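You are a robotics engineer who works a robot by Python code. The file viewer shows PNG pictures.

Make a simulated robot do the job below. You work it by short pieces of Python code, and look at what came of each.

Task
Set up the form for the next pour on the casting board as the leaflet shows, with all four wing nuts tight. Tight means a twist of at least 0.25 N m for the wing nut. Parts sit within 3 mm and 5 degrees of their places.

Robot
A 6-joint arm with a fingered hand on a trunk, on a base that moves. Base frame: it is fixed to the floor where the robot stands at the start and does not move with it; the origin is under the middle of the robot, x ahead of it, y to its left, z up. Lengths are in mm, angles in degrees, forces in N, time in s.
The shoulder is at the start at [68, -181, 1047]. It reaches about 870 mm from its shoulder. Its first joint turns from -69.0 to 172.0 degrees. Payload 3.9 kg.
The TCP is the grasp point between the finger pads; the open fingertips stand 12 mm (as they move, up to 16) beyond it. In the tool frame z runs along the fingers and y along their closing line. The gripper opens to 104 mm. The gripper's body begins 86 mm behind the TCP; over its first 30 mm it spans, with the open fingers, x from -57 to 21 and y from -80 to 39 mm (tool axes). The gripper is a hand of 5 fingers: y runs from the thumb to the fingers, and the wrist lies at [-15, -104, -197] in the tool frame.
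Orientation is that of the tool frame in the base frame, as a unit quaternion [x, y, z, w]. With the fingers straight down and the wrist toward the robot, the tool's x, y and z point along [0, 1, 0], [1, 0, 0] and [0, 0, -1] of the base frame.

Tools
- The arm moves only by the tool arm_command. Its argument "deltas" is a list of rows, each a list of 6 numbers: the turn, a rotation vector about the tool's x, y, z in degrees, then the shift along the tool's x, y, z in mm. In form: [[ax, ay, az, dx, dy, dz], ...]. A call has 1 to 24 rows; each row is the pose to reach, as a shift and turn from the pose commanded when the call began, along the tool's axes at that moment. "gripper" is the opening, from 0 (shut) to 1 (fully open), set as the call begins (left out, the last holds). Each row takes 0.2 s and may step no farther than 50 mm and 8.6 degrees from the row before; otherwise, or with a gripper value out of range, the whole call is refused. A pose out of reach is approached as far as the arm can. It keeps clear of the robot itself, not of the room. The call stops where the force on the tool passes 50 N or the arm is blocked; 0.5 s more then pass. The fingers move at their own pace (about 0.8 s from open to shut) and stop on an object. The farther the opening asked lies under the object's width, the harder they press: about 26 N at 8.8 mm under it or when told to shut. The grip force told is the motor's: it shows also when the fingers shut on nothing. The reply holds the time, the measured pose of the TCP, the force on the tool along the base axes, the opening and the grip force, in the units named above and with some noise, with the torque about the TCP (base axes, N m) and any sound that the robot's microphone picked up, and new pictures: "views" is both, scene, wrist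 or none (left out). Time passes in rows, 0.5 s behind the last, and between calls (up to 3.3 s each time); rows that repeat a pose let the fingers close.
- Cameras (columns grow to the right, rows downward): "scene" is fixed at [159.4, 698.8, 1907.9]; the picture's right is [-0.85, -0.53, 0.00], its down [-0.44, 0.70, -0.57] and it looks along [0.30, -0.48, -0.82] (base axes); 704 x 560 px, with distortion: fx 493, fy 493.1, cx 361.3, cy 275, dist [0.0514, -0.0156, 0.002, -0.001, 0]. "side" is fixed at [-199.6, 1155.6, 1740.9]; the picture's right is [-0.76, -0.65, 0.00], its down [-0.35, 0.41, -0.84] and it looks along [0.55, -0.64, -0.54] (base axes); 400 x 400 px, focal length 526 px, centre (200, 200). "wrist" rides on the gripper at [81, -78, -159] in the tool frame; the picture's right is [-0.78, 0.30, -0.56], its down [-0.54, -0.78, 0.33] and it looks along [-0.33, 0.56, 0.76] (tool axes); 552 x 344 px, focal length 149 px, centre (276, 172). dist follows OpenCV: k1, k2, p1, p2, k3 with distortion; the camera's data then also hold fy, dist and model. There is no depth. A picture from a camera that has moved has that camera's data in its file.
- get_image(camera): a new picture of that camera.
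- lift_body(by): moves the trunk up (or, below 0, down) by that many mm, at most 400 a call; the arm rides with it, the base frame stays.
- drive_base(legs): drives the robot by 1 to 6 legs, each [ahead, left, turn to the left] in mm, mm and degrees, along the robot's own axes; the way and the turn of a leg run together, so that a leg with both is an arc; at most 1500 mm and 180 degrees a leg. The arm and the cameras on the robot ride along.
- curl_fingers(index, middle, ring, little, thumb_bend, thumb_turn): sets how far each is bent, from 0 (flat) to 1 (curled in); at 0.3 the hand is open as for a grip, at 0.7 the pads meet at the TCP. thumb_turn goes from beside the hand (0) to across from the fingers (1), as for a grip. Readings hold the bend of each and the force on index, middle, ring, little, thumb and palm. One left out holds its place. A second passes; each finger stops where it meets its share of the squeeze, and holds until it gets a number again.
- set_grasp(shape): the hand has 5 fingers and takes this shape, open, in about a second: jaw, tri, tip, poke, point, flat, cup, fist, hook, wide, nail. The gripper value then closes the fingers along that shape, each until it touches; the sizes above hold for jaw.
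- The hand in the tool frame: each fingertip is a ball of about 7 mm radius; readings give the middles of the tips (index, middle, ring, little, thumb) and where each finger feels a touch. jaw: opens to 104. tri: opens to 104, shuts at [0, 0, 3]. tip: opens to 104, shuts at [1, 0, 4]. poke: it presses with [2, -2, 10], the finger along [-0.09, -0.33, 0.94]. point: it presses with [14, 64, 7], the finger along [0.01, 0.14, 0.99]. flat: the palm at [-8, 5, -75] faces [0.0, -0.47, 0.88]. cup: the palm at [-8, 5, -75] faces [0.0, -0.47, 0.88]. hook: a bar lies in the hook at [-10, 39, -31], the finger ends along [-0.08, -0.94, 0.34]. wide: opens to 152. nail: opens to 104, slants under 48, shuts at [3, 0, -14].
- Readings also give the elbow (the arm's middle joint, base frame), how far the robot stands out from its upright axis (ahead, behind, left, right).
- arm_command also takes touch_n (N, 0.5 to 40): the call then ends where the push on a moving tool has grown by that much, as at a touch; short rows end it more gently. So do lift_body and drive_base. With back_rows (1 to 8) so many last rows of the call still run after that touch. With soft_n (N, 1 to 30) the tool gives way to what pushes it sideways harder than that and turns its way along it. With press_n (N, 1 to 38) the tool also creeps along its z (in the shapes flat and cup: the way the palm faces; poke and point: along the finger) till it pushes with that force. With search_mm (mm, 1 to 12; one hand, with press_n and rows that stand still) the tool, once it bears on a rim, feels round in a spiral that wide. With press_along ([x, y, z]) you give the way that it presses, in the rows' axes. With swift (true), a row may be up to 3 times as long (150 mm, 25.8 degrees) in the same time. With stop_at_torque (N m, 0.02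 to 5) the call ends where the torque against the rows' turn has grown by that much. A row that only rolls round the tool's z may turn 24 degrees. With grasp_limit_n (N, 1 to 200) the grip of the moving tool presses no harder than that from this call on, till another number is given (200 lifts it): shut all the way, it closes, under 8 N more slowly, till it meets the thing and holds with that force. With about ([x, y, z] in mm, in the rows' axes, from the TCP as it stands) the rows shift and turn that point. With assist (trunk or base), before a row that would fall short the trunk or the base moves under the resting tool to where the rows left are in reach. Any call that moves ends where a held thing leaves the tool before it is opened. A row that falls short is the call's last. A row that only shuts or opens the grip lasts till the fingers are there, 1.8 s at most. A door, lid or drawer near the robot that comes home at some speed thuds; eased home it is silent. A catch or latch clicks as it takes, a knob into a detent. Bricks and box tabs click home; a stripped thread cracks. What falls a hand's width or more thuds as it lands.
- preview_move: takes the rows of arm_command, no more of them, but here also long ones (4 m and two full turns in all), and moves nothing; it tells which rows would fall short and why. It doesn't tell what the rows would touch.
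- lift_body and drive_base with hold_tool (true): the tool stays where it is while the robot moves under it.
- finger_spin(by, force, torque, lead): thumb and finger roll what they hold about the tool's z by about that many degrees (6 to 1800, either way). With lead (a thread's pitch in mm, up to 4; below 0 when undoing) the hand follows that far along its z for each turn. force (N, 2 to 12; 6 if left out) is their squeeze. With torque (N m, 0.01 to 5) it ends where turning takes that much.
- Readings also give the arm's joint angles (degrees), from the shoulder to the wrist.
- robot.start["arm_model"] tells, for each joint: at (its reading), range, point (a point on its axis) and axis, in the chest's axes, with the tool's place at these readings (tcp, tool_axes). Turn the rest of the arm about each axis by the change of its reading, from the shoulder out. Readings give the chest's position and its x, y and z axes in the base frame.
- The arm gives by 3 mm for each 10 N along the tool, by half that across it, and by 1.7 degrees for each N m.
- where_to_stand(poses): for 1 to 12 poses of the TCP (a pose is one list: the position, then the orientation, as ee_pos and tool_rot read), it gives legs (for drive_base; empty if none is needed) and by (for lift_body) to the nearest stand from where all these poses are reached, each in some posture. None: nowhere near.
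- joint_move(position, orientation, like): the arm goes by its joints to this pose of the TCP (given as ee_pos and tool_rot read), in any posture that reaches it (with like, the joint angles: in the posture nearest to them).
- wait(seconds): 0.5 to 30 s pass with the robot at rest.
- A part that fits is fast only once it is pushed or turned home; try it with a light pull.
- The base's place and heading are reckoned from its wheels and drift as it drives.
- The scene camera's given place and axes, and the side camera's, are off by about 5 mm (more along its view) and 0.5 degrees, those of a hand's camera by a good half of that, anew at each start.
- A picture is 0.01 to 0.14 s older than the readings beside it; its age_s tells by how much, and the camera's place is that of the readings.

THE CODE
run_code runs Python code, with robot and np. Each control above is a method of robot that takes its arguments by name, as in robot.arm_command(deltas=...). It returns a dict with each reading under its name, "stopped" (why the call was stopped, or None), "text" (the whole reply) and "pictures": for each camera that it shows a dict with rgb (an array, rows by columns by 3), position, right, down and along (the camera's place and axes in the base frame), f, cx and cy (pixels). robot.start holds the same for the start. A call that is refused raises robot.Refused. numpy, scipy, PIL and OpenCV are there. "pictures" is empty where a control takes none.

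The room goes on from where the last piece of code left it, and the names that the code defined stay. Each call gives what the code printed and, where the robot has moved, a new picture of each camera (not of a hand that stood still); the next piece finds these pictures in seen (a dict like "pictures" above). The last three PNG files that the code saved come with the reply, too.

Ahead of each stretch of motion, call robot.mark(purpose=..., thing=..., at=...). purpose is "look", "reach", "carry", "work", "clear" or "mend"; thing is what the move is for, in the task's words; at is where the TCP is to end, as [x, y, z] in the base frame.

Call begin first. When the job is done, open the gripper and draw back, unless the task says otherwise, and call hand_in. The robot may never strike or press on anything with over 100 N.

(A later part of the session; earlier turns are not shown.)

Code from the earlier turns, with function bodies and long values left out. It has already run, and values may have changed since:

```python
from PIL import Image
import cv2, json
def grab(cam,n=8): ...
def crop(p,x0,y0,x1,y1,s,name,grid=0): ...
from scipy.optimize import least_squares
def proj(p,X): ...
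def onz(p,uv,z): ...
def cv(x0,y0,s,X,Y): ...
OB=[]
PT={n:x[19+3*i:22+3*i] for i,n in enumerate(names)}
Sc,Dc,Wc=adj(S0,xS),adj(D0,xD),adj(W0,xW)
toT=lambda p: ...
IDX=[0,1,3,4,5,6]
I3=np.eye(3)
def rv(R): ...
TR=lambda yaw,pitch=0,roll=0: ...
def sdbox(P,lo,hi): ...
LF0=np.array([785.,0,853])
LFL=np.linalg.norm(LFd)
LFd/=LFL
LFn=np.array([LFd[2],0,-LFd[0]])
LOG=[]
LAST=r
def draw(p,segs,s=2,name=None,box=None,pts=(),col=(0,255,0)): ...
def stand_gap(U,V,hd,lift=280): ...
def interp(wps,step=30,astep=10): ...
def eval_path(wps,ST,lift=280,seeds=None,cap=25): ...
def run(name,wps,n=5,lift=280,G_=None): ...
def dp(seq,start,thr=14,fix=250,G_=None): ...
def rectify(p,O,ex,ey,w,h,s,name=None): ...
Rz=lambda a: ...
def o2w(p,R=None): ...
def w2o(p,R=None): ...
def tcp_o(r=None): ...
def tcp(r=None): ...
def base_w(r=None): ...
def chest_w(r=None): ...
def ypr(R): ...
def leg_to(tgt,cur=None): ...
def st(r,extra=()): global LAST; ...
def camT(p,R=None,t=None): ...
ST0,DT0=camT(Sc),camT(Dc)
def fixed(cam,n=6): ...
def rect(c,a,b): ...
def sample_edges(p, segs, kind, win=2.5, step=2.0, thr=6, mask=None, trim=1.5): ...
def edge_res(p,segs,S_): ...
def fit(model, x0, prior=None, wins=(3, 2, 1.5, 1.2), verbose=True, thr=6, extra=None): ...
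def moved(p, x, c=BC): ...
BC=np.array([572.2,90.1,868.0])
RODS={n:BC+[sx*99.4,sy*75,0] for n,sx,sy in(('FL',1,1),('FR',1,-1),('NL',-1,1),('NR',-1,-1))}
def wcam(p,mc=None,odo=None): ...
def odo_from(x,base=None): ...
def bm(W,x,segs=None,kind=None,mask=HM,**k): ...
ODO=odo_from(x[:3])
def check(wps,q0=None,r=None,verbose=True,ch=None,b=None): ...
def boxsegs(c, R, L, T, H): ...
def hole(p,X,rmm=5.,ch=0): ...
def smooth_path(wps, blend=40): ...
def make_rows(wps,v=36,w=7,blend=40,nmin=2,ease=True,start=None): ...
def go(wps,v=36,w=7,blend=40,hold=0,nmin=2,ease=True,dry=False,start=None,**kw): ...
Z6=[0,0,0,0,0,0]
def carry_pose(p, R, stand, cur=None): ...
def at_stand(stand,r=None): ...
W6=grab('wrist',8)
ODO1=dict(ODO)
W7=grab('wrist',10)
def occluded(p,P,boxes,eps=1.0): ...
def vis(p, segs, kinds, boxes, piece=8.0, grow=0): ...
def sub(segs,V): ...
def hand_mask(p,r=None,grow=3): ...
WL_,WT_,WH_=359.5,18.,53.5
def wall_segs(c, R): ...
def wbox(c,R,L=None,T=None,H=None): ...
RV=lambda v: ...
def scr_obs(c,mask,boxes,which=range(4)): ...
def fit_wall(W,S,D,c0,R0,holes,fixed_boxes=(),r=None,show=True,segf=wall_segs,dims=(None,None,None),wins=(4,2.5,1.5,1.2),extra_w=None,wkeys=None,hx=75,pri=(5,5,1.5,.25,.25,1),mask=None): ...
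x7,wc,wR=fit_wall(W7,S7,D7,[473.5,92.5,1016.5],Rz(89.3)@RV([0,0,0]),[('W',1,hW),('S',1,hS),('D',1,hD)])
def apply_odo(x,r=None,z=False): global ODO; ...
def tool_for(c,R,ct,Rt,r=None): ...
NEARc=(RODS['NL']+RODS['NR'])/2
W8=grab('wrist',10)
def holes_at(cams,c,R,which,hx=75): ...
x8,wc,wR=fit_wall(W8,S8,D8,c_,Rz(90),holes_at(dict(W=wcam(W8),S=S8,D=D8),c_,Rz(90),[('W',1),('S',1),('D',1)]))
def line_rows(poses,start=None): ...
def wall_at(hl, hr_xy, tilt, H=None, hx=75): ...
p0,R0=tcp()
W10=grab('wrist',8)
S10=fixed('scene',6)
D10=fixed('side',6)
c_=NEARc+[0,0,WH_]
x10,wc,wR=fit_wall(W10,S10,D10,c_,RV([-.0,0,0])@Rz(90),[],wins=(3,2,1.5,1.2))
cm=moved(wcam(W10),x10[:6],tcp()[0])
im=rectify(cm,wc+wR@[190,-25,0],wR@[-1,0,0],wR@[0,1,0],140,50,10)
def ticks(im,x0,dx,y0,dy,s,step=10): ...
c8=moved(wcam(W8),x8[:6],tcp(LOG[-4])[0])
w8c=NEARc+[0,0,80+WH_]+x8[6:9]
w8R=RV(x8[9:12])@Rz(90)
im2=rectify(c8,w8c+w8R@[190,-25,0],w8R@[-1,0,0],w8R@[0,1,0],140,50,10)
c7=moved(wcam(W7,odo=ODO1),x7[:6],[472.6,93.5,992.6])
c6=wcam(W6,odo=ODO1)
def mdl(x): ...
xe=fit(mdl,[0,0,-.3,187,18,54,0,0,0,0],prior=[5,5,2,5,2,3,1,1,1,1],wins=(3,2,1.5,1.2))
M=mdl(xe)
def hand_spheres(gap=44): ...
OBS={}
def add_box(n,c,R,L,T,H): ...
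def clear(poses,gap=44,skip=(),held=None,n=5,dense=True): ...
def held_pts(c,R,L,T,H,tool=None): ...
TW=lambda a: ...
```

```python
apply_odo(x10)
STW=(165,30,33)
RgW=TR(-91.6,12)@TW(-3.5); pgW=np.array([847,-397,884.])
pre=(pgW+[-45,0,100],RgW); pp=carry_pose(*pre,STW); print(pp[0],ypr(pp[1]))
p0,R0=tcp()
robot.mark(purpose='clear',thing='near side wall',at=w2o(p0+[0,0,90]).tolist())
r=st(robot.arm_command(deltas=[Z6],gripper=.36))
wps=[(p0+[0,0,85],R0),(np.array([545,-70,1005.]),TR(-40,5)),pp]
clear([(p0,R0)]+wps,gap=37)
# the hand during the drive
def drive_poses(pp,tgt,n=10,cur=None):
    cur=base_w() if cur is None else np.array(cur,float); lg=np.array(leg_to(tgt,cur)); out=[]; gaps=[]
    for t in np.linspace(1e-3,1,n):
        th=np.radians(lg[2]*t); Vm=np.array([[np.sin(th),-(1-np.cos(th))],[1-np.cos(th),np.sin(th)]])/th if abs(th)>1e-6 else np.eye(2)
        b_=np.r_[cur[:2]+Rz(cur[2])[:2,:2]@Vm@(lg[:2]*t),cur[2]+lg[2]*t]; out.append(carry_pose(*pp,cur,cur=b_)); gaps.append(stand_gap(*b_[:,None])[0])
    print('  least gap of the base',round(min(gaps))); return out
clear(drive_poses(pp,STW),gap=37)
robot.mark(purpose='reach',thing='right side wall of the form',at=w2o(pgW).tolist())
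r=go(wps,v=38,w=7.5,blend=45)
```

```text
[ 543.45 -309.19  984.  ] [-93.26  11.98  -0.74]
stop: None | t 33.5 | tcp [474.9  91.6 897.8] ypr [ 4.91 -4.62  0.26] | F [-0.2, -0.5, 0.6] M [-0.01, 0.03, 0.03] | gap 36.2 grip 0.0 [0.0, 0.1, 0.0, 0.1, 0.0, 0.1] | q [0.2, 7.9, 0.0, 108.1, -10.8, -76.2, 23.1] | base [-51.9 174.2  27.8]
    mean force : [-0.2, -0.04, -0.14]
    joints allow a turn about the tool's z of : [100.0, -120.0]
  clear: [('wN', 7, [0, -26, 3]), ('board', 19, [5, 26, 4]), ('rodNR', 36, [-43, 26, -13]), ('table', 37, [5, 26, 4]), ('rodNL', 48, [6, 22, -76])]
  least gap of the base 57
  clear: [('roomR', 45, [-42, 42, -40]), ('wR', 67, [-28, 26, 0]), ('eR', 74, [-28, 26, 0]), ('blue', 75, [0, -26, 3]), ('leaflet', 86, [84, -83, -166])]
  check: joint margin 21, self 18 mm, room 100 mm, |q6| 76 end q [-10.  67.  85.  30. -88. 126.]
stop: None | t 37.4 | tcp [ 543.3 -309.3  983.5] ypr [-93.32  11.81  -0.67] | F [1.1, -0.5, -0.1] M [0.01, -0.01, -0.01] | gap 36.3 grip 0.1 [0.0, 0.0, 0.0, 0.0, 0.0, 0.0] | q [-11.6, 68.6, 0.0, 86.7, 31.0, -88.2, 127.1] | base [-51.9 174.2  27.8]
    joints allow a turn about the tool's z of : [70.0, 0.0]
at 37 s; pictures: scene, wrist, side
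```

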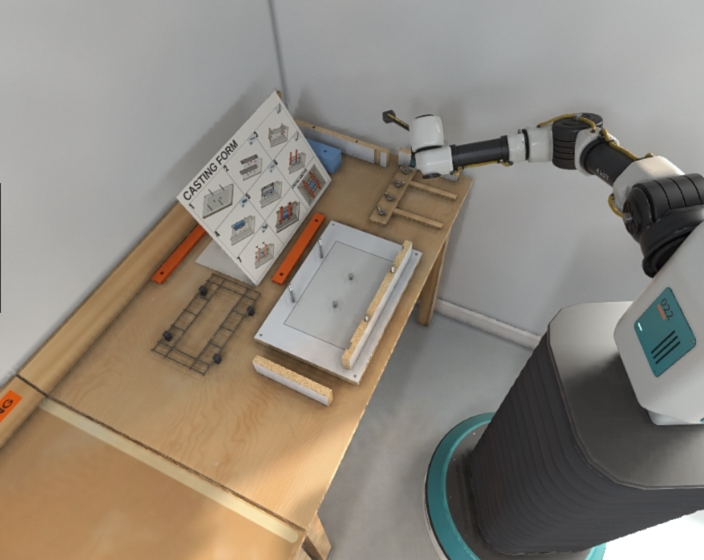

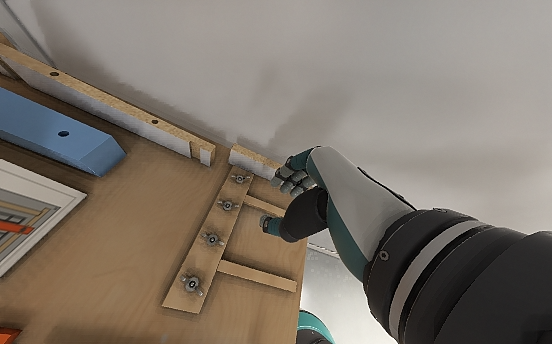

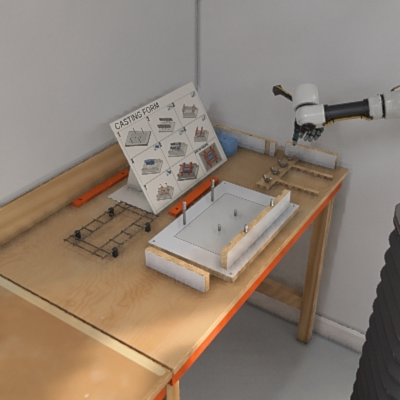

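```python
W11=grab('wrist',12); ODO2=dict(ODO); R11=LAST; S11=fixed('scene',8); D11=fixed('side',8); c11=wcam(W11)
crop(c11,150,160,290,325,8,'a.png',10)
draw(c11,sum([list(boxsegs(OBS[k][0]+[0,0,OBS[k][2][2]],OBS[k][1],*(2*np.array(OBS[k][2]))).values()) for k in('blue','wR','eR')],[]),4,'b.png',(0,20,300,290),pts=[toT(PT[n]) for n in('wRhF','wRhN','blN','n1','n2','n3','n4')])
check([pre,(pgW,RgW)],ch=at_stand(STW),b=np.array(STW,float)); print(o2w(LAST['elbow']))
```

```text
check: joint margin 27, self 169 mm, room 61 mm, |q6| 72 end q [ 20.  43.  47.   1. -72. 108.]
[ 188.94 -251.41 1214.7 ]
at 37 s; pictures: a.png, b.png
```

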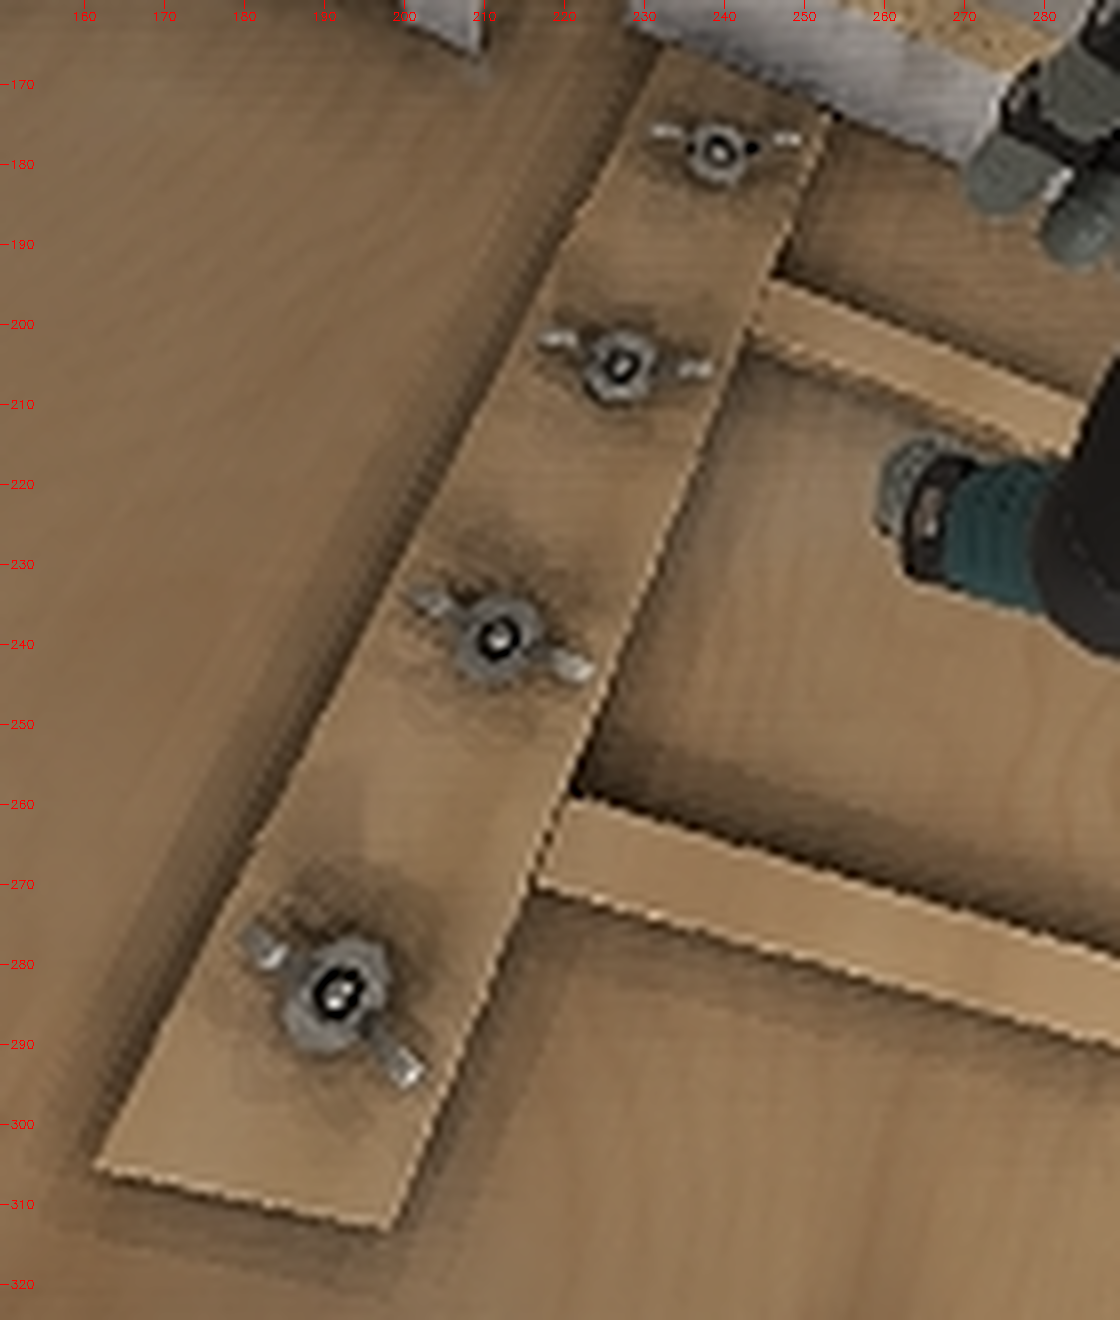

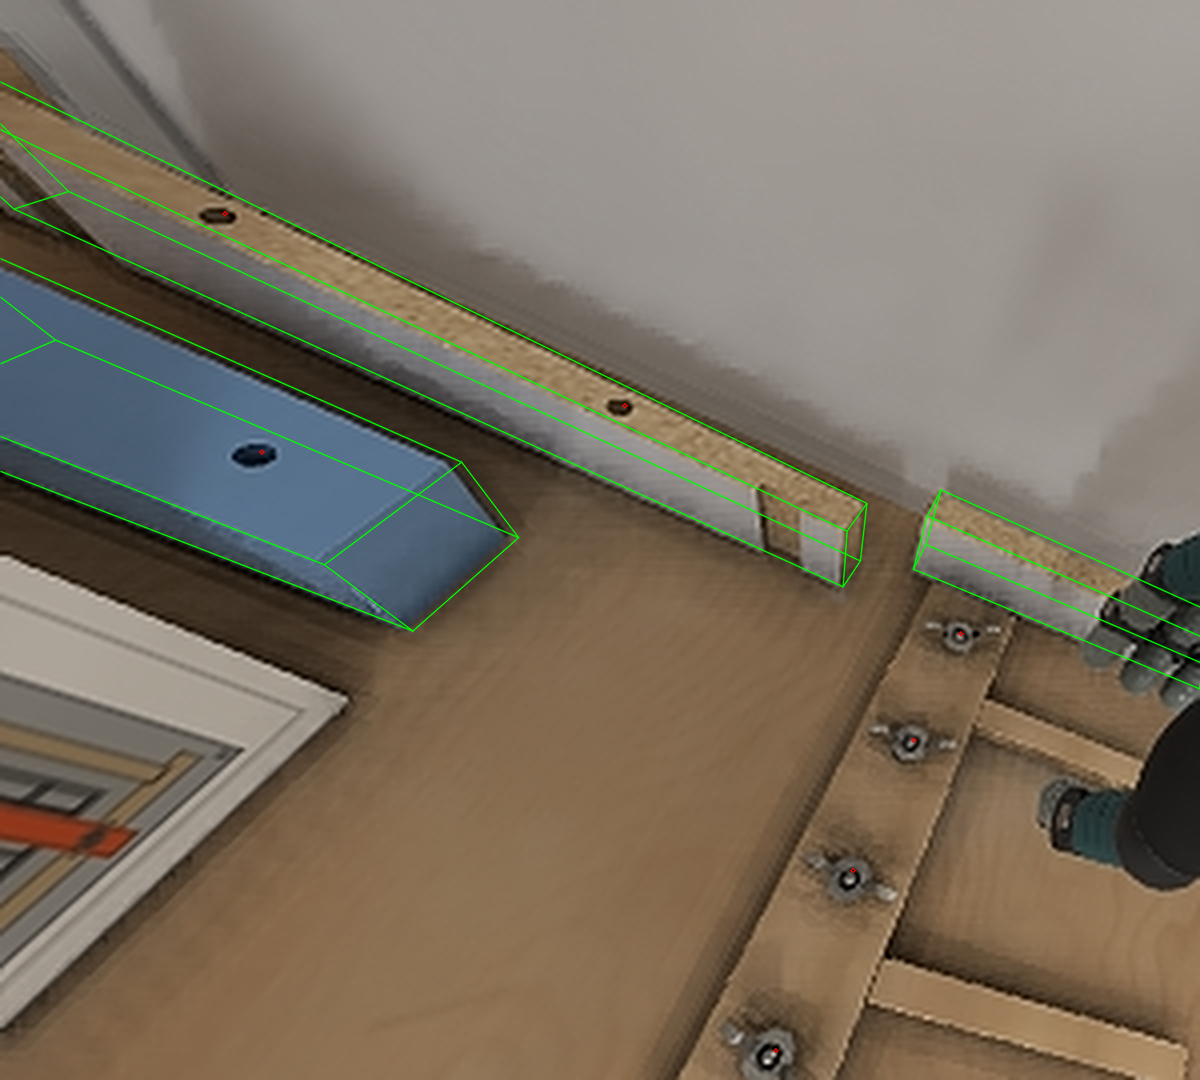

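```python
r=st(robot.drive_base(legs=[leg_to(STW)]),extra=('stands out',))
W12=grab('wrist',10); c12=wcam(W12); R12=LAST
def obs_segs(keys): return sum([list(boxsegs(OBS[k][0]+OBS[k][1]@[0,0,OBS[k][2][2]],OBS[k][1],*(2*np.array(OBS[k][2]))).values()) for k in keys],[])
draw(c12,obs_segs(('blue','wR','eR')),3,'b.png',(0,20,400,344),pts=[toT(PT[n]) for n in('wRhF','wRhN','blN','n1','n2','n3','n4')])
```

```text
stop: None | t 39.9 | tcp [ 799.3 -395.7  983.1] ypr [-88.    11.69  -0.75] | F [-1.2, -0.3, 0.5] M [0.0, 0.03, 0.03] | gap 36.3 grip 0.0 [0.0, 0.1, 0.1, 0.0, 0.0, 0.1] | q [-11.5, 68.4, 0.0, 86.8, 30.6, -88.3, 127.0] | base [158.   32.1  33. ]
    stands out : [356.0, 309.0, 287.0, 755.0]
at 40 s; pictures: scene, wrist, side, b.png
```

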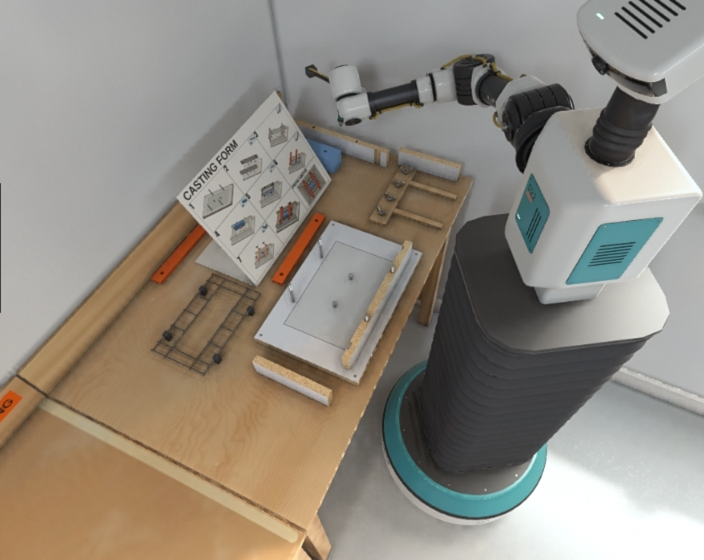

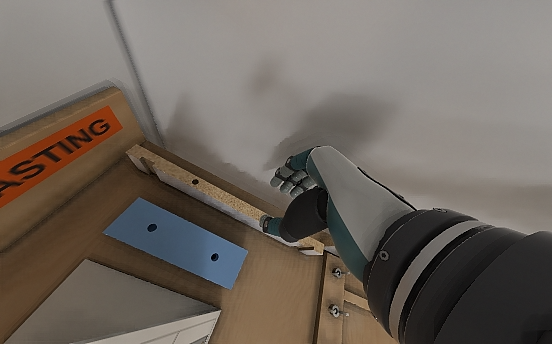

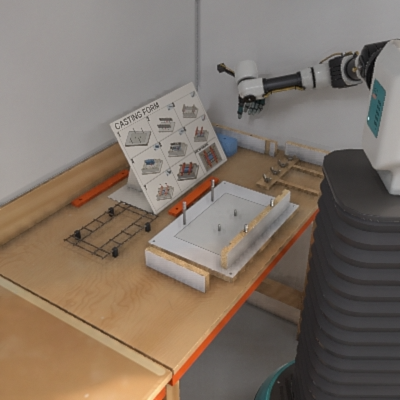

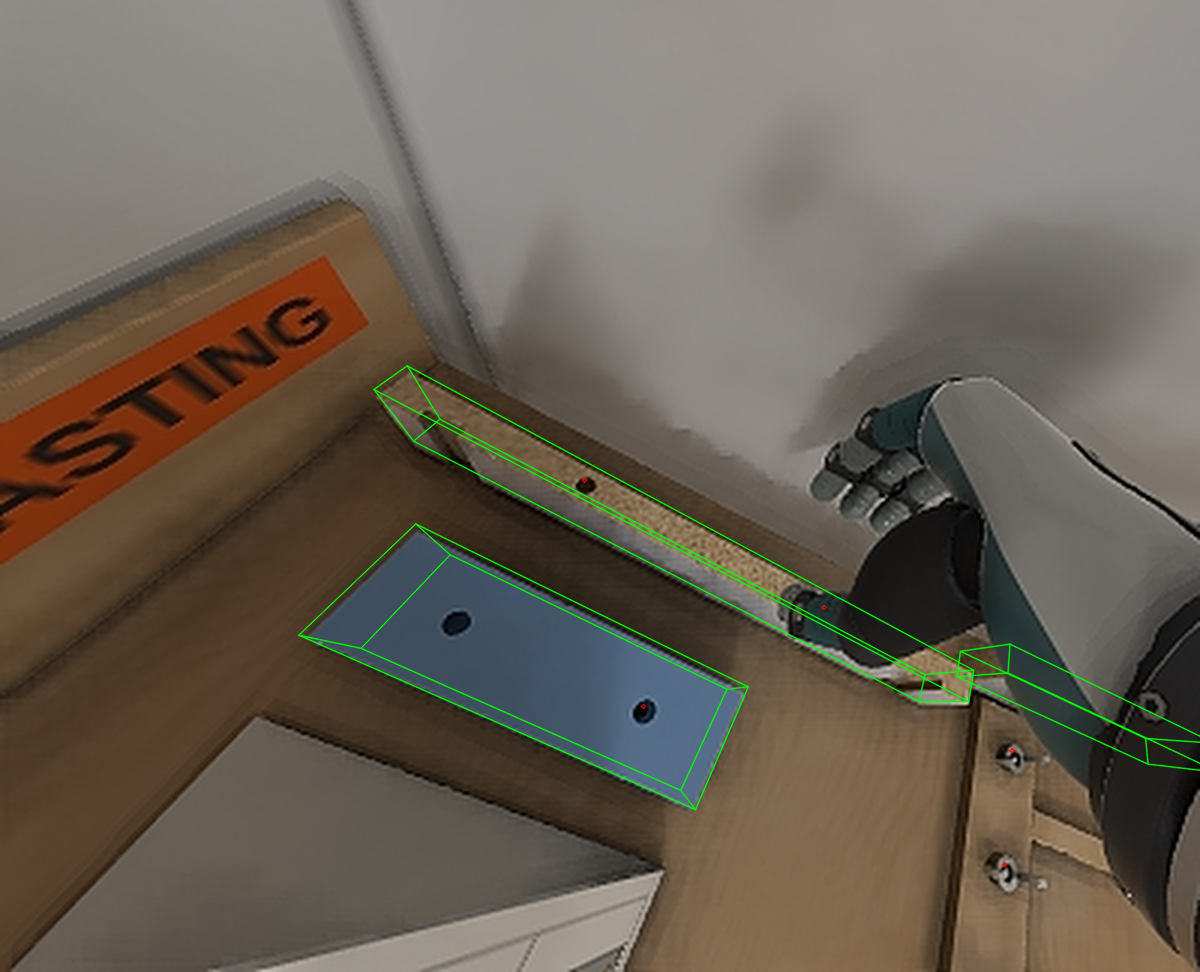

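```python
c11=wcam(W11,odo=ODO2)
def hole_px(p,uv,r=5,ch=2):
    im=p['f32'][...,ch]; u,v=uv
    for it in range(6):
        iu,iv=int(round(u)),int(round(v)); w_=im[iv-r:iv+r+1,iu-r:iu+r+1]; yy,xx=np.mgrid[iv-r:iv+r+1,iu-r:iu+r+1]
        ins=np.hypot(xx-u,yy-v)<=r; bg=np.percentile(w_[ins],70); lo=w_[ins].min()
        d_=np.clip((bg-w_)/(bg-lo)-.35,0,.3)*ins; u,v=(d_*xx).sum()/d_.sum(),(d_*yy).sum()/d_.sum()
    return np.array([u,v])
ob=[('wRhF',0,hole_px(c11,cv(0,20,4,217,215),6,0)),('wRhN',0,hole_px(c11,cv(0,20,4,620,407),4,0)),('blN',0,hole_px(c11,cv(0,20,4,254,455),8)),
    ('n1',0,cv(150,160,8,339,993)),('n2',0,cv(150,160,8,499,638)),('n3',0,cv(150,160,8,621,366)),('n4',0,cv(150,160,8,718,151)),
    ('wRhF',1,hole_px(c12,cv(0,20,3,585,485),4,0)),('blN',1,hole_px(c12,cv(0,20,3,644,711),6)),('blF',1,hole_px(c12,cv(0,20,3,457,623),7)),('n4',1,cv(0,20,3,1013,757)),('n3',1,cv(0,20,3,1004,871))]
for n,k,uv in OB:
    if n in('wRhF','wRhN','blN','n1','n2','n3','n4'): ob.append((n,{'S':2,'D':3,'W':4}[k],uv))
nm=['wRhF','wRhN','blN','blF','n1','n2','n3','n4']; X0_=np.array([toT(PT[n]) if n in PT else [921,-319,903] for n in nm])
P11,P12=tcp(R11)[0],tcp(R12)[0]
def f(x):
    C=[moved(c11,x[:6],P11),moved(c12,x[6:12],P12),ST0,DT0,camT(Wc)]; P=X0_+x[12:].reshape(-1,3)
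    return np.r_[np.concatenate([(proj(C[k],P[nm.index(n)])[0]-uv)/(.25 if n[0]!='n' else .4) for n,k,uv in ob]),x[:6]/[2,2,1.2,.2,.2,.3],x[6:12]/[5,5,1.2,.2,.2,.8],(P[2,2]-P[3,2])/.1,(P[0,2]-P[1,2])/.1,(np.linalg.norm(P[2]-P[3])-90)/.1,(np.linalg.norm(P[0]-P[1])-150)/.1,np.diff(P[4:,2])/.2]
so=least_squares(f,np.zeros(12+24),loss='soft_l1'); x12=so.x; print(x12[:12].reshape(2,6)); PP=dict(zip(nm,X0_+x12[12:].reshape(-1,3))); print(PP)
c11f,c12f=moved(c11,x12[:6],P11),moved(c12,x12[6:12],P12)
bc=(PP['blN']+PP['blF'])/2; byaw=np.degrees(np.arctan2(*(PP['blF']-PP['blN'])[1::-1])); print(bc,byaw)
def mdl(x):
    b_=boxsegs(bc+[0,0,0],Rz(byaw),x[0],x[1],1); b2=boxsegs([bc[0],bc[1],850],Rz(byaw),x[2],x[3],1)
    return [dict(cam=c12f,segs=[b_[k] for k in('tp','tm','te0','te1')],kind='chroma'),dict(cam=c11f,segs=[b_[k] for k in('tm','te0')]+[b2['te0'],b2['tp']],kind=['chroma','edge','chroma','chroma'],thr=2)]
xbl=fit(mdl,[168,50,166,48],wins=(3,2,1.2)); M=mdl(xbl)
draw(c11f,M[1]['segs'],7,'a.png',(0,70,150,200)); draw(c12f,M[0]['segs'],6,'b.png',(80,130,280,310))
print('back',onz(c12f,cv(0,20,3,0,700),850),onz(c12f,cv(0,20,3,360,422),850),'stand',onz(c12f,cv(0,20,3,258,716),850),onz(c12f,cv(0,20,3,664,870),851))
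```

```text
[[-0.62 -2.09 -0.26  0.   -0.03  0.02]
 [ 2.1  -2.39  1.27  0.   -0.03  0.2 ]]
{'wRhF': array([ 914.06, -399.06,  903.82]), 'wRhN': array([ 764.13, -394.45,  903.82]), 'blN': array([ 831.1 , -317.14,  902.86]), 'blF': array([ 921.06, -319.89,  902.86]), 'n1': array([ 592.26, -195.47,  867.82]), 'n2': array([ 592.61, -255.27,  867.79]), 'n3': array([ 593.08, -315.28,  867.79]), 'n4': array([ 593.26, -375.54,  867.8 ])}
[ 876.08 -318.51  902.86] -1.7492533825638492
x [169.93  49.91 170.58  50.58] sd [0.18 0.1  0.41 0.22]
   edges [(0, 70, 0.11), (1, 60, 0.27), (2, 21, 0.0), (3, 25, -0.09)]
   edges [(0, 58, -0.08), (1, 19, -0.18), (2, 16, 0.0), (3, 51, -0.01)]
back [1050.04 -240.04  850.  ] [1049.68 -390.81  850.  ] stand [ 976.47 -261.12  850.  ] [ 782.95 -260.8   851.  ]
at 40 s; pictures: a.png, b.png
```

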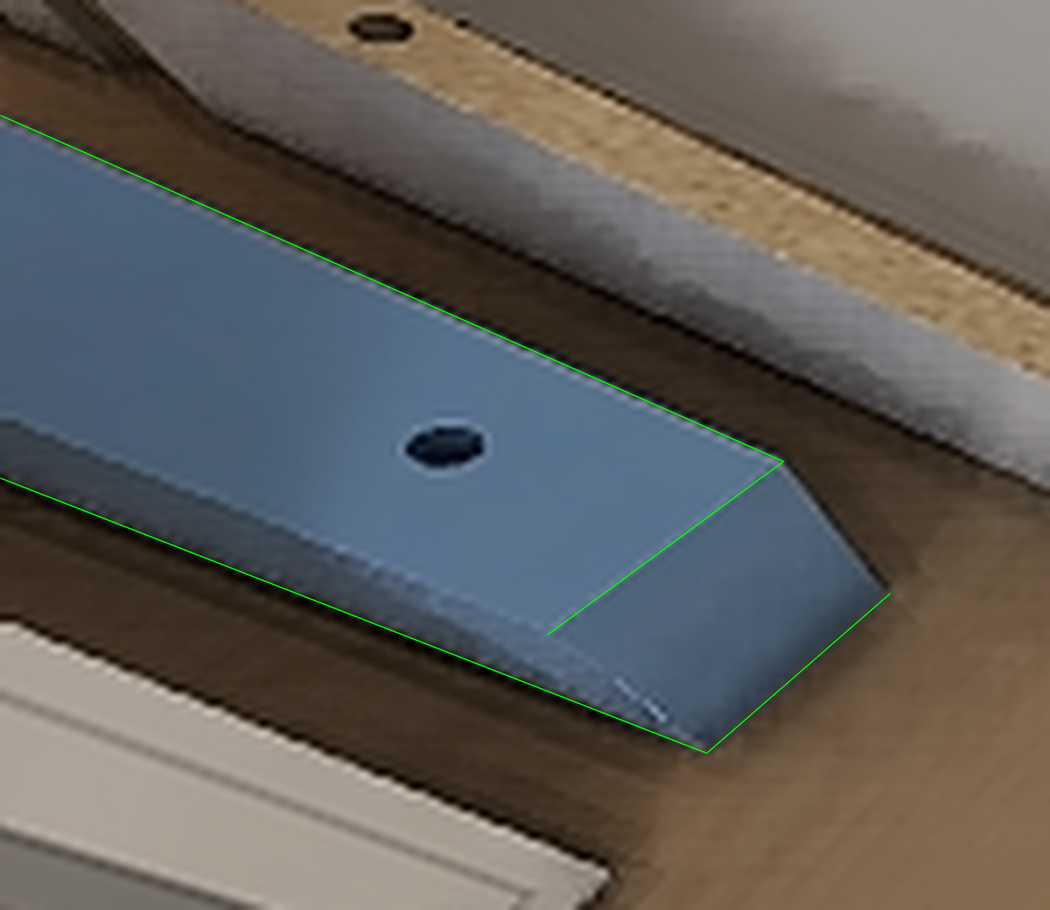

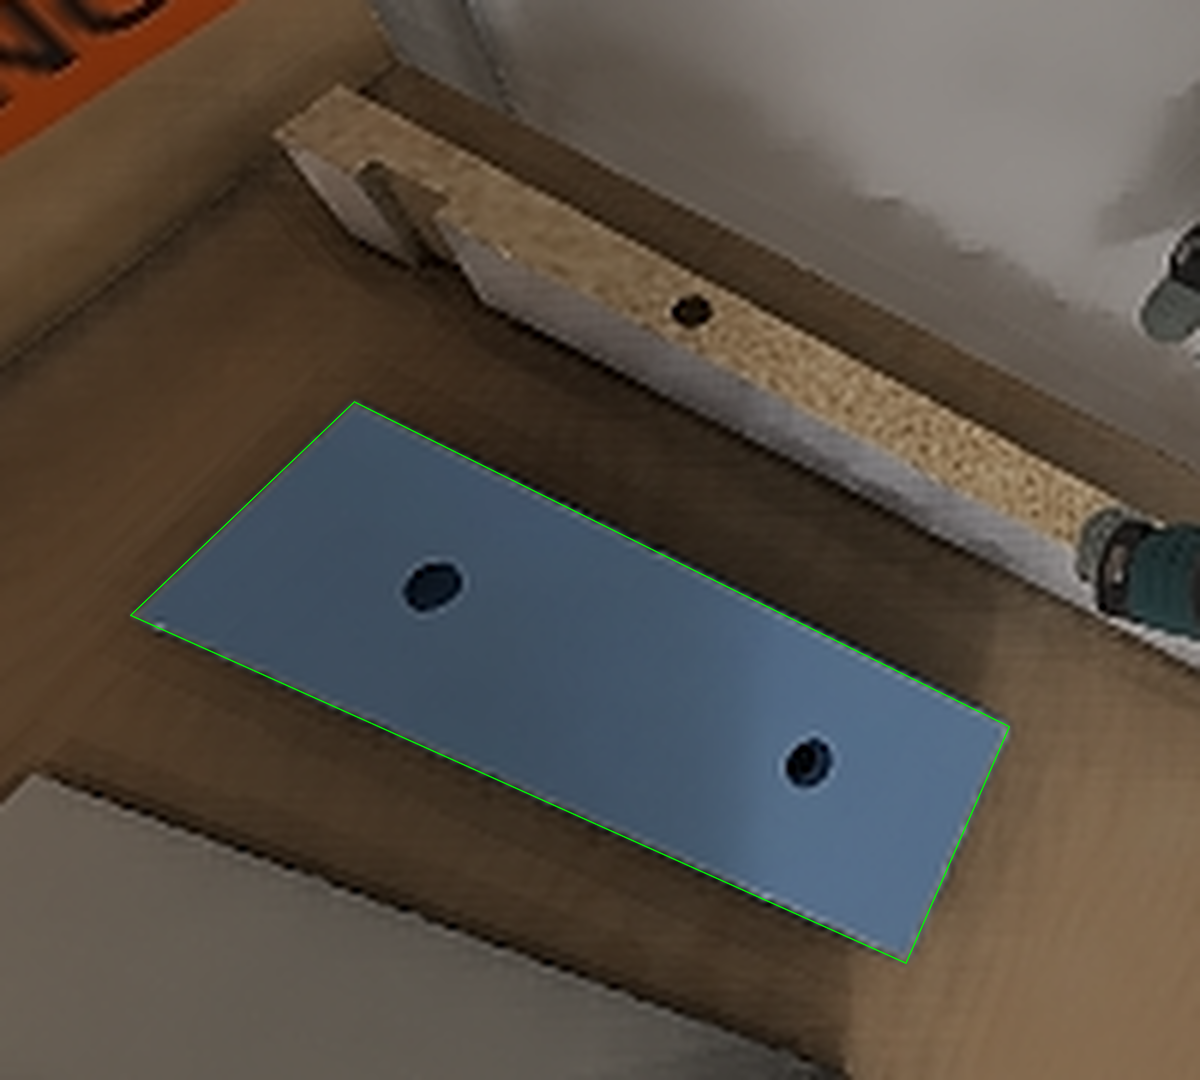

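```python
apply_odo(x12[6:12])
add_box('blue',bc,Rz(byaw),170,50,53); add_box('back',[1060,70,962],I3,20,1040,112); add_box('wR',[839.1,-396.75,904],Rz(-1.76),360,18.5,54)
OBS['leaflet']=(LF0+LFd*LFL/2+LFn*2+[0,-51,0],np.array([LFd,[0,1,0],-LFn]).T,[LFL/2,211,2.5])
RgW=TR(-91.76,12)@TW(-3.5); pgW=np.array([847,-397.0,884.])
wps=[(pgW+[-4,0,55],RgW),(pgW,RgW)]
clear([tcp()]+wps,gap=36)
r=go(wps,v=22,blend=25)
c13=wcam(grab('wrist',6)); draw(c13,obs_segs(('blue','wR')),3,'b.png',(0,20,400,344),pts=[PP['wRhF'],PP['blN'],PP['blF']])
```

```text
clear: [('blue', 7, [0, -41, -32]), ('wR', 8, [5, 25, 4]), ('table', 21, [-28, 25, 0]), ('leaflet', 27, [84, -83, -166]), ('roomR', 44, [-42, 42, -40])]
  check: joint margin 26, self 169 mm, room 65 mm, |q6| 73 end q [ 20.  43.  47.   1. -73. 108.]
stop: None | t 42.2 | tcp [ 846.5 -396.6  883.2] ypr [-88.36  12.26  -0.85] | F [0.6, -0.4, 0.2] M [0.0, 0.01, 0.01] | gap 36.3 grip 0.1 [0.1, 0.0, 0.1, 0.0, 0.0, 0.0] | q [18.8, 43.3, 0.0, 48.8, 0.9, -73.4, 108.6] | base [158.6  27.6  33.2]
    joints allow a turn about the tool's z of : [20.0, -80.0]
at 42 s; pictures: scene, wrist, side, b.png
```

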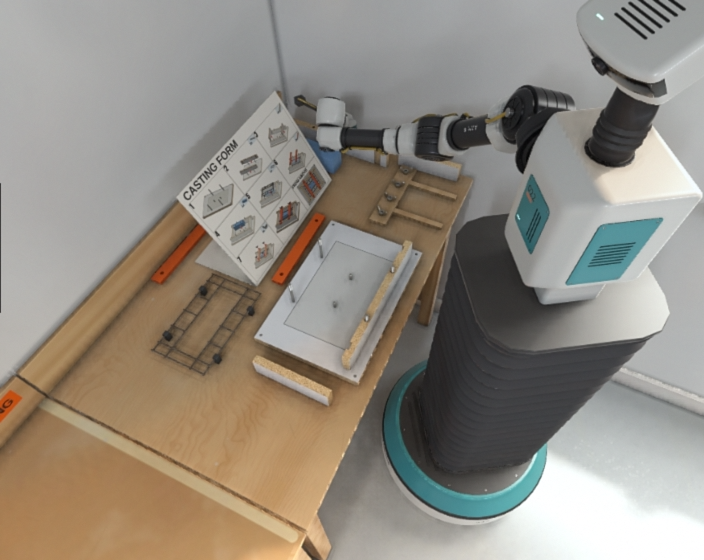

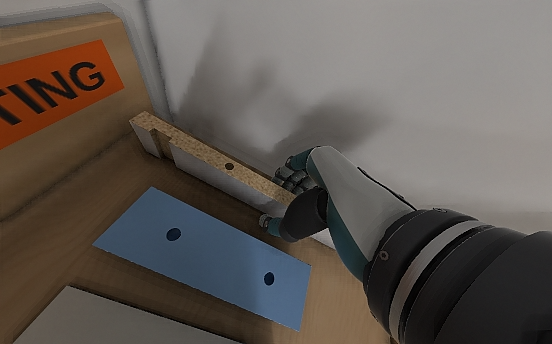

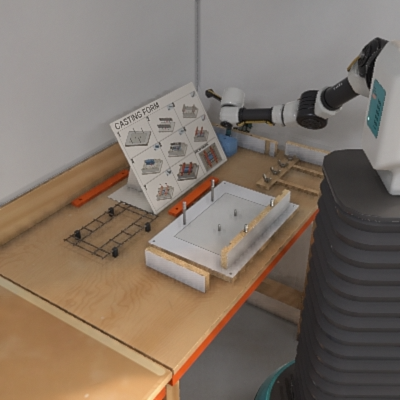

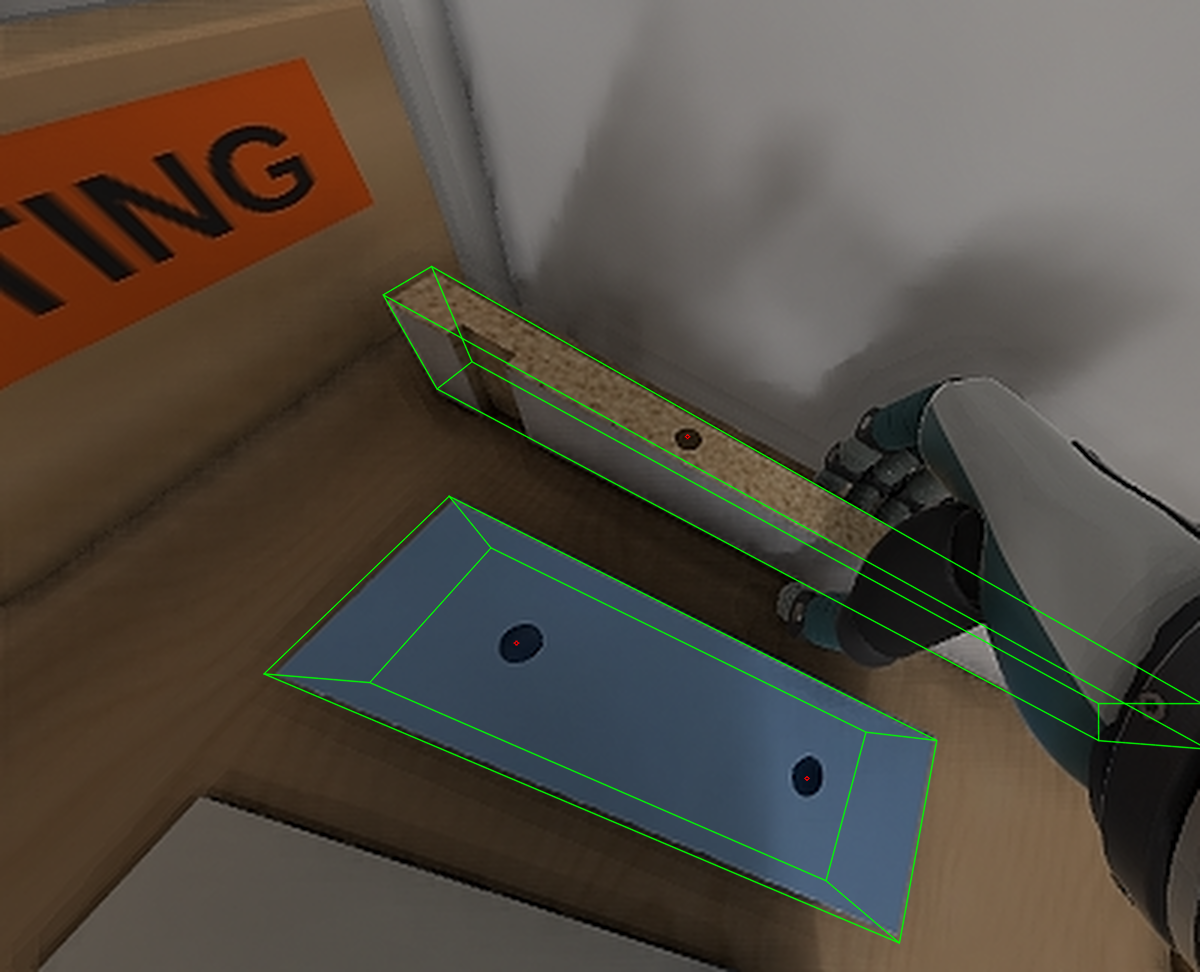

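```python
r=st(robot.arm_command(deltas=[Z6],gripper=0))
G3=np.array([(U,V,h) for U in range(-140,61,20) for V in range(40,341,20) for h in range(5,56,5)],float); G3=G3[stand_gap(*G3.T)>25]
def sc_of(wps,G_=G3): return eval_path(wps,G_)[0].max(1)
T_=lambda y,p: TR(y,p)@TW(-3.5)
sfar=sc_of([((671.6,98,990),T_(0,12)),((671.6,98,900),T_(0,12))])
for pl in (0,-10,-20):
    sL=sc_of([((569,347,885),T_(89,pl)),((569,347,965),T_(89,pl)),((572,239,965),T_(90,pl)),((572,239,900),T_(90,pl))])
    for pr in (10,18,25):
        sR=sc_of([((538,-421,885),T_(-88.5,pr)),((538,-421,965),T_(-88.5,pr)),((572,-59,965),T_(-90,pr)),((572,-59,900),T_(-90,pr))])
        s_=np.minimum.reduce([sfar,sL,sR]); i=s_.argmax(); print(pl,pr,G3[i],s_[i].round(),[a_[i].round() for a_ in(sfar,sL,sR)],'| far+eL',G3[np.minimum(sfar,sL).argmax()],np.minimum(sfar,sL).max().round(),'| far+eR',G3[np.minimum(sfar,sR).argmax()],np.minimum(sfar,sR).max().round())
```

```text
stop: None | t 44.0 | tcp [ 846.2 -397.7  884.5] ypr [-88.24  12.26  -0.86] | F [0.5, -0.3, -0.1] M [0.0, -0.04, -0.04] | gap 11.2 grip 26.5 [17.8, 5.0, 2.6, 0.6, 25.9, 0.1] | q [18.5, 43.5, 0.0, 49.2, 1.1, -73.5, 108.6] | base [158.6  27.6  33.2]
    mean force : [0.18, -0.4, 0.31]
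    touch : [[6.9, 10.3, 4.0], [-10.1, 7.6, 2.3], [-26.7, 6.4, 0.0], [-42.2, 3.8, -13.0], [1.1, -10.0, 2.9]]
    joints allow a turn about the tool's z of : [20.0, -80.0]
0 10 [-20. 220.  20.] 12.0 [np.float64(25.0), np.float64(16.0), np.float64(12.0)] | far+eL [-120.  180.   55.] 25.0 | far+eR [-40. 140.  10.] 18.0
0 18 [-20. 200.  20.] 16.0 [np.float64(25.0), np.float64(16.0), np.float64(17.0)] | far+eL [-120.  180.   55.] 25.0 | far+eR [-60. 180.  20.] 21.0
0 25 [-20. 200.  20.] 16.0 [np.float64(25.0), np.float64(16.0), np.float64(21.0)] | far+eL [-120.  180.   55.] 25.0 | far+eR [ 60. 300.  10.] 24.0
-10 10 [-40. 200.  20.] 14.0 [np.float64(25.0), np.float64(15.0), np.float64(14.0)] | far+eL [-140.  140.   55.] 25.0 | far+eR [-40. 140.  10.] 18.0
-10 18 [-20. 240.  20.] 17.0 [np.float64(25.0), np.float64(18.0), np.float64(17.0)] | far+eL [-140.  140.   55.] 25.0 | far+eR [-60. 180.  20.] 21.0
-10 25 [-60. 200.  25.] 22.0 [np.float64(25.0), np.float64(22.0), np.float64(22.0)] | far+eL [-140.  140.   55.] 25.0 | far+eR [ 60. 300.  10.] 24.0
-20 10 [-80. 140.  25.] 15.0 [np.float64(25.0), np.float64(15.0), np.float64(15.0)] | far+eL [-140.   80.   55.] 25.0 | far+eR [-40. 140.  10.] 18.0
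-20 18 [-80. 180.  25.] 19.0 [np.float64(25.0), np.float64(19.0), np.float64(19.0)] | far+eL [-140.   80.   55.] 25.0 | far+eR [-60. 180.  20.] 21.0
-20 25 [-100.  160.   30.] 22.0 [np.float64(25.0), np.float64(23.0), np.float64(22.0)] | far+eL [-140.   80.   55.] 25.0 | far+eR [ 60. 300.  10.] 24.0
at 44 s; pictures: scene, wrist, side
```

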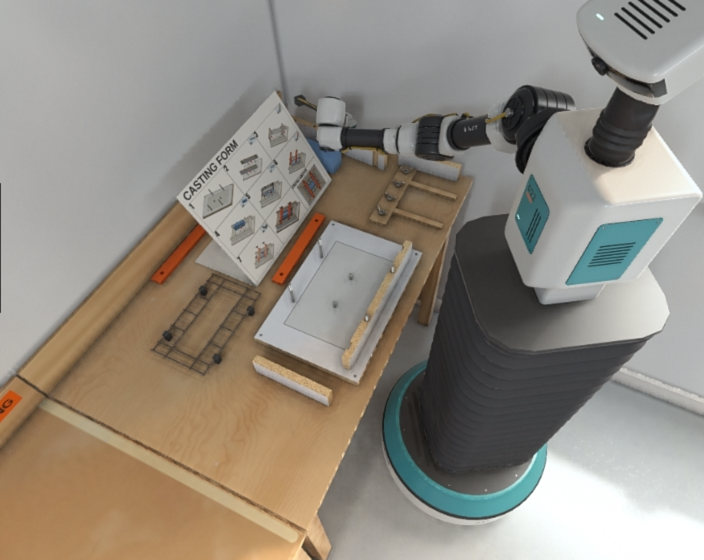

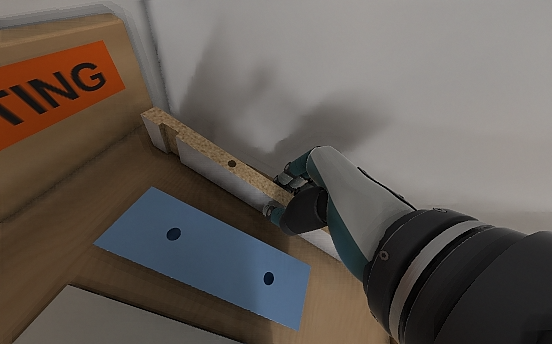

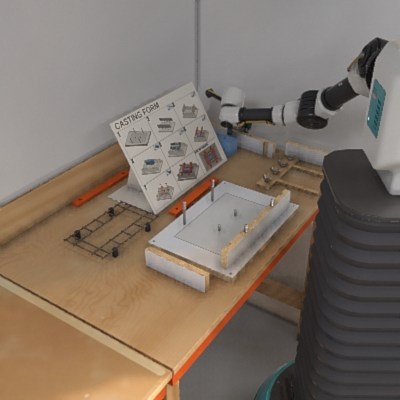

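```python
HOME2=(-35,205,22)
add_box('stand',[900,-51,935],I3,150,420,85)
p0,R0=tcp(); HELD=held_pts([839,-396.7,904],Rz(-4.5),360,19,54)
pp=(p0+[-60,0,118],R0); wps=[(p0+[0,0,70],R0),pp]
clear([(p0,R0)]+wps,gap=12,held=HELD,skip=('wR','table'))
dp_=drive_poses(pp,HOME2); clear(dp_,gap=12,held=HELD,skip=('wR',)); print(dp_[-1][0],ypr(dp_[-1][1]))
FARc=(RODS['FL']+RODS['FR'])/2
Rf=TR(0,12)@TW(-6.5)
w2=[dp_[-1],(np.array([560,-80,1008.]),TR(-45,12)),(np.array([672,98,990.]),Rf)]
clear(w2,gap=12,held=HELD,skip=('wR',)); check(w2+[(np.array([672,98,900.]),Rf)],ch=at_stand(HOME2),b=np.array(HOME2,float),q0=[-11,68,0,87,30,-88,127])
robot.mark(purpose='carry',thing='right side wall, onto the two far rods',at=w2o((672,98,902)).tolist())
r=go(wps,v=28,blend=40)
```

```text
clear: [('blue', 18, [0, -29, -32]), ('leaflet', 28, [84, -83, -166]), ('back', 31, 'held'), ('eR', 32, 'held'), ('nuts', 46, 'held')]
  least gap of the base 64
  clear: [('roomR', 53, [-42, 34, -40]), ('eR', 67, 'held'), ('blue', 79, 'held'), ('nuts', 83, 'held'), ('back', 91, 'held')]
[ 498.41 -333.75 1002.5 ] [-99.41  12.26  -0.86]
  clear: [('rodFL', 11, 'held'), ('rodFR', 11, 'held'), ('wN', 59, 'held'), ('eR', 71, 'held'), ('nuts', 80, 'held')]
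  UNREACHED [ 498.41 -333.75 1002.5 ] 43.024903991146 [-29.  84.   0.  95.  46. -81. 144.]
  UNREACHED [ 504.01 -310.68 1003.  ] 43.725336935838705 [-29.  84.   0.  98.  44. -81. 142.]
  UNREACHED [ 509.61 -287.61 1003.5 ] 22.902171453461907 [-26.  81.   0. 101.  39. -83. 137.]
  UNREACHED [ 515.21 -264.55 1004.  ] 13.922040144421173 [-20.  75.   0. 102.  34. -86. 130.]
  UNREACHED [ 520.8  -241.48 1004.5 ] 3.490801916516856 [-22.  76.   0. 104.  33. -83. 129.]
  check: joint margin 26, self 82 mm, room 84 mm, |q6| 57 end q [ 31.  17.  65.  19. -57.  11.]
  UNREACHED [ 792.18 -397.69  997.72] 4.007761715140274 [-23.  79.   0.  92.  41. -84. 137.]
  UNREACHED [ 786.2  -397.69 1002.5 ] 42.97494896187319 [-29.  84.   0.  95.  46. -81. 144.]
  check: joint margin 26, self 169 mm, room 52 mm, |q6| 73 end q [-29.  84.  95.  46. -81. 144.]
  preview: would fall short: row 6, 7 (row 6: the arm can't take that pose from this posture; short by 3.0 mm and 0.0 degrees; no clear posture reaches the last pose from here; it does with the base 0.0 mm ahead and 100.0 to the left; it does with the tool turned by [-9.0, -12.0, -2.0] degrees about the base axes; with assist the robot looks for a place from which the rows are in reach) 7 rows
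Traceback (most recent call last):
  File "code47", line 13, in <module>
    r=go(wps,v=28,blend=40)
  File "code27", line 52, in go
    if not dry: raise RuntimeError('preview')
                ^^^^^^^^^^^^^^^^^^^^^^^^^^^^^
RuntimeError: preview
at 44 s; pictures: scene, wrist, side
```

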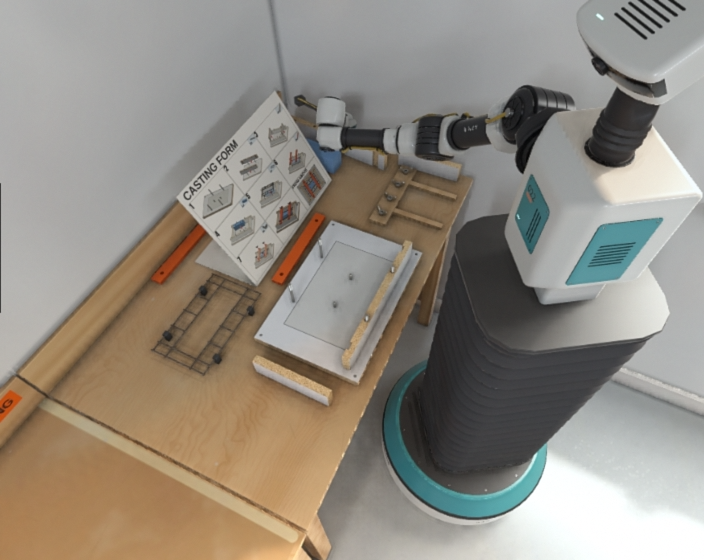

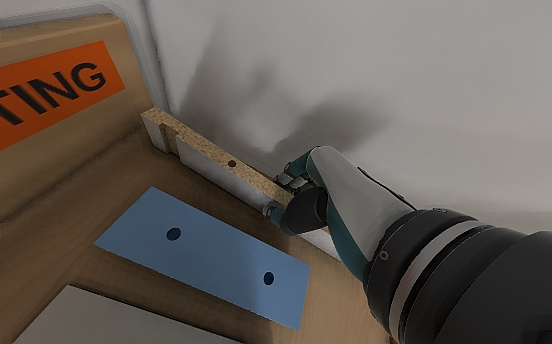

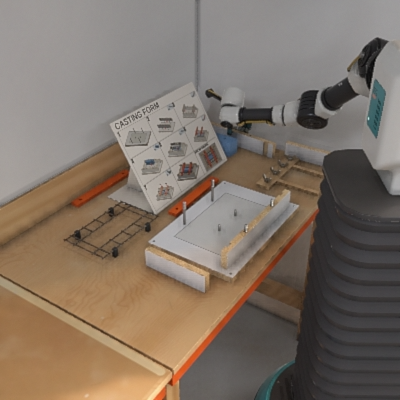

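```python
pp=(p0+[-15,0,100],R0); wps=[(p0+[0,0,60],R0),pp]
dp_=drive_poses(pp,HOME2); clear(dp_,gap=12,held=HELD,skip=('wR',)); print(dp_[-1][0],ypr(dp_[-1][1]))
w2=[dp_[-1],(np.array([600,-120,1005.]),TR(-50,12)),(np.array([672,98,992.]),Rf)]
clear(w2,gap=12,held=HELD,skip=('wR',)); check(w2+[(np.array([672,98,900.]),Rf)],ch=at_stand(HOME2),b=np.array(HOME2,float),q0=[-5,60,0,80,25,-88,120])
r=go(wps,v=28,blend=40)
```

```text
least gap of the base 64
  clear: [('back', 46, 'held'), ('eR', 51, 'held'), ('roomR', 53, [-42, 34, -40]), ('roomB', 63, 'held'), ('blue', 63, 'held')]
[ 542.55 -342.47  984.5 ] [-99.41  12.26  -0.86]
  clear: [('rodFL', 13, 'held'), ('rodFR', 13, 'held'), ('eR', 57, 'held'), ('nuts', 65, 'held'), ('blue', 80, 'held')]
  check: joint margin 25, self 82 mm, room 84 mm, |q6| 57 end q [ 31.  17.  65.  19. -57.  11.]
  check: joint margin 25, self 169 mm, room 66 mm, |q6| 73 end q [  6.  57.  74.  17. -90. 113.]
stop: None | t 45.7 | tcp [ 832.9 -398.2  984.9] ypr [-88.36  12.26  -0.85] | F [0.4, 0.4, -1.9] M [0.0, -0.01, 0.03] | gap 10.0 grip 25.9 [16.2, 4.9, 3.7, 1.1, 25.8, 0.1] | q [5.9, 57.5, 0.0, 75.0, 17.5, -90.5, 113.7] | base [158.6  27.6  33.2]
    touch : [[6.8, 8.6, 5.0], [-11.1, 7.7, 3.9], [-26.5, 5.5, 0.4], [-41.7, 5.4, -13.7], [0.9, -10.2, 3.0]]
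    joints allow a turn about the tool's z of : [50.0, -20.0]
at 46 s; pictures: scene, wrist, side
```

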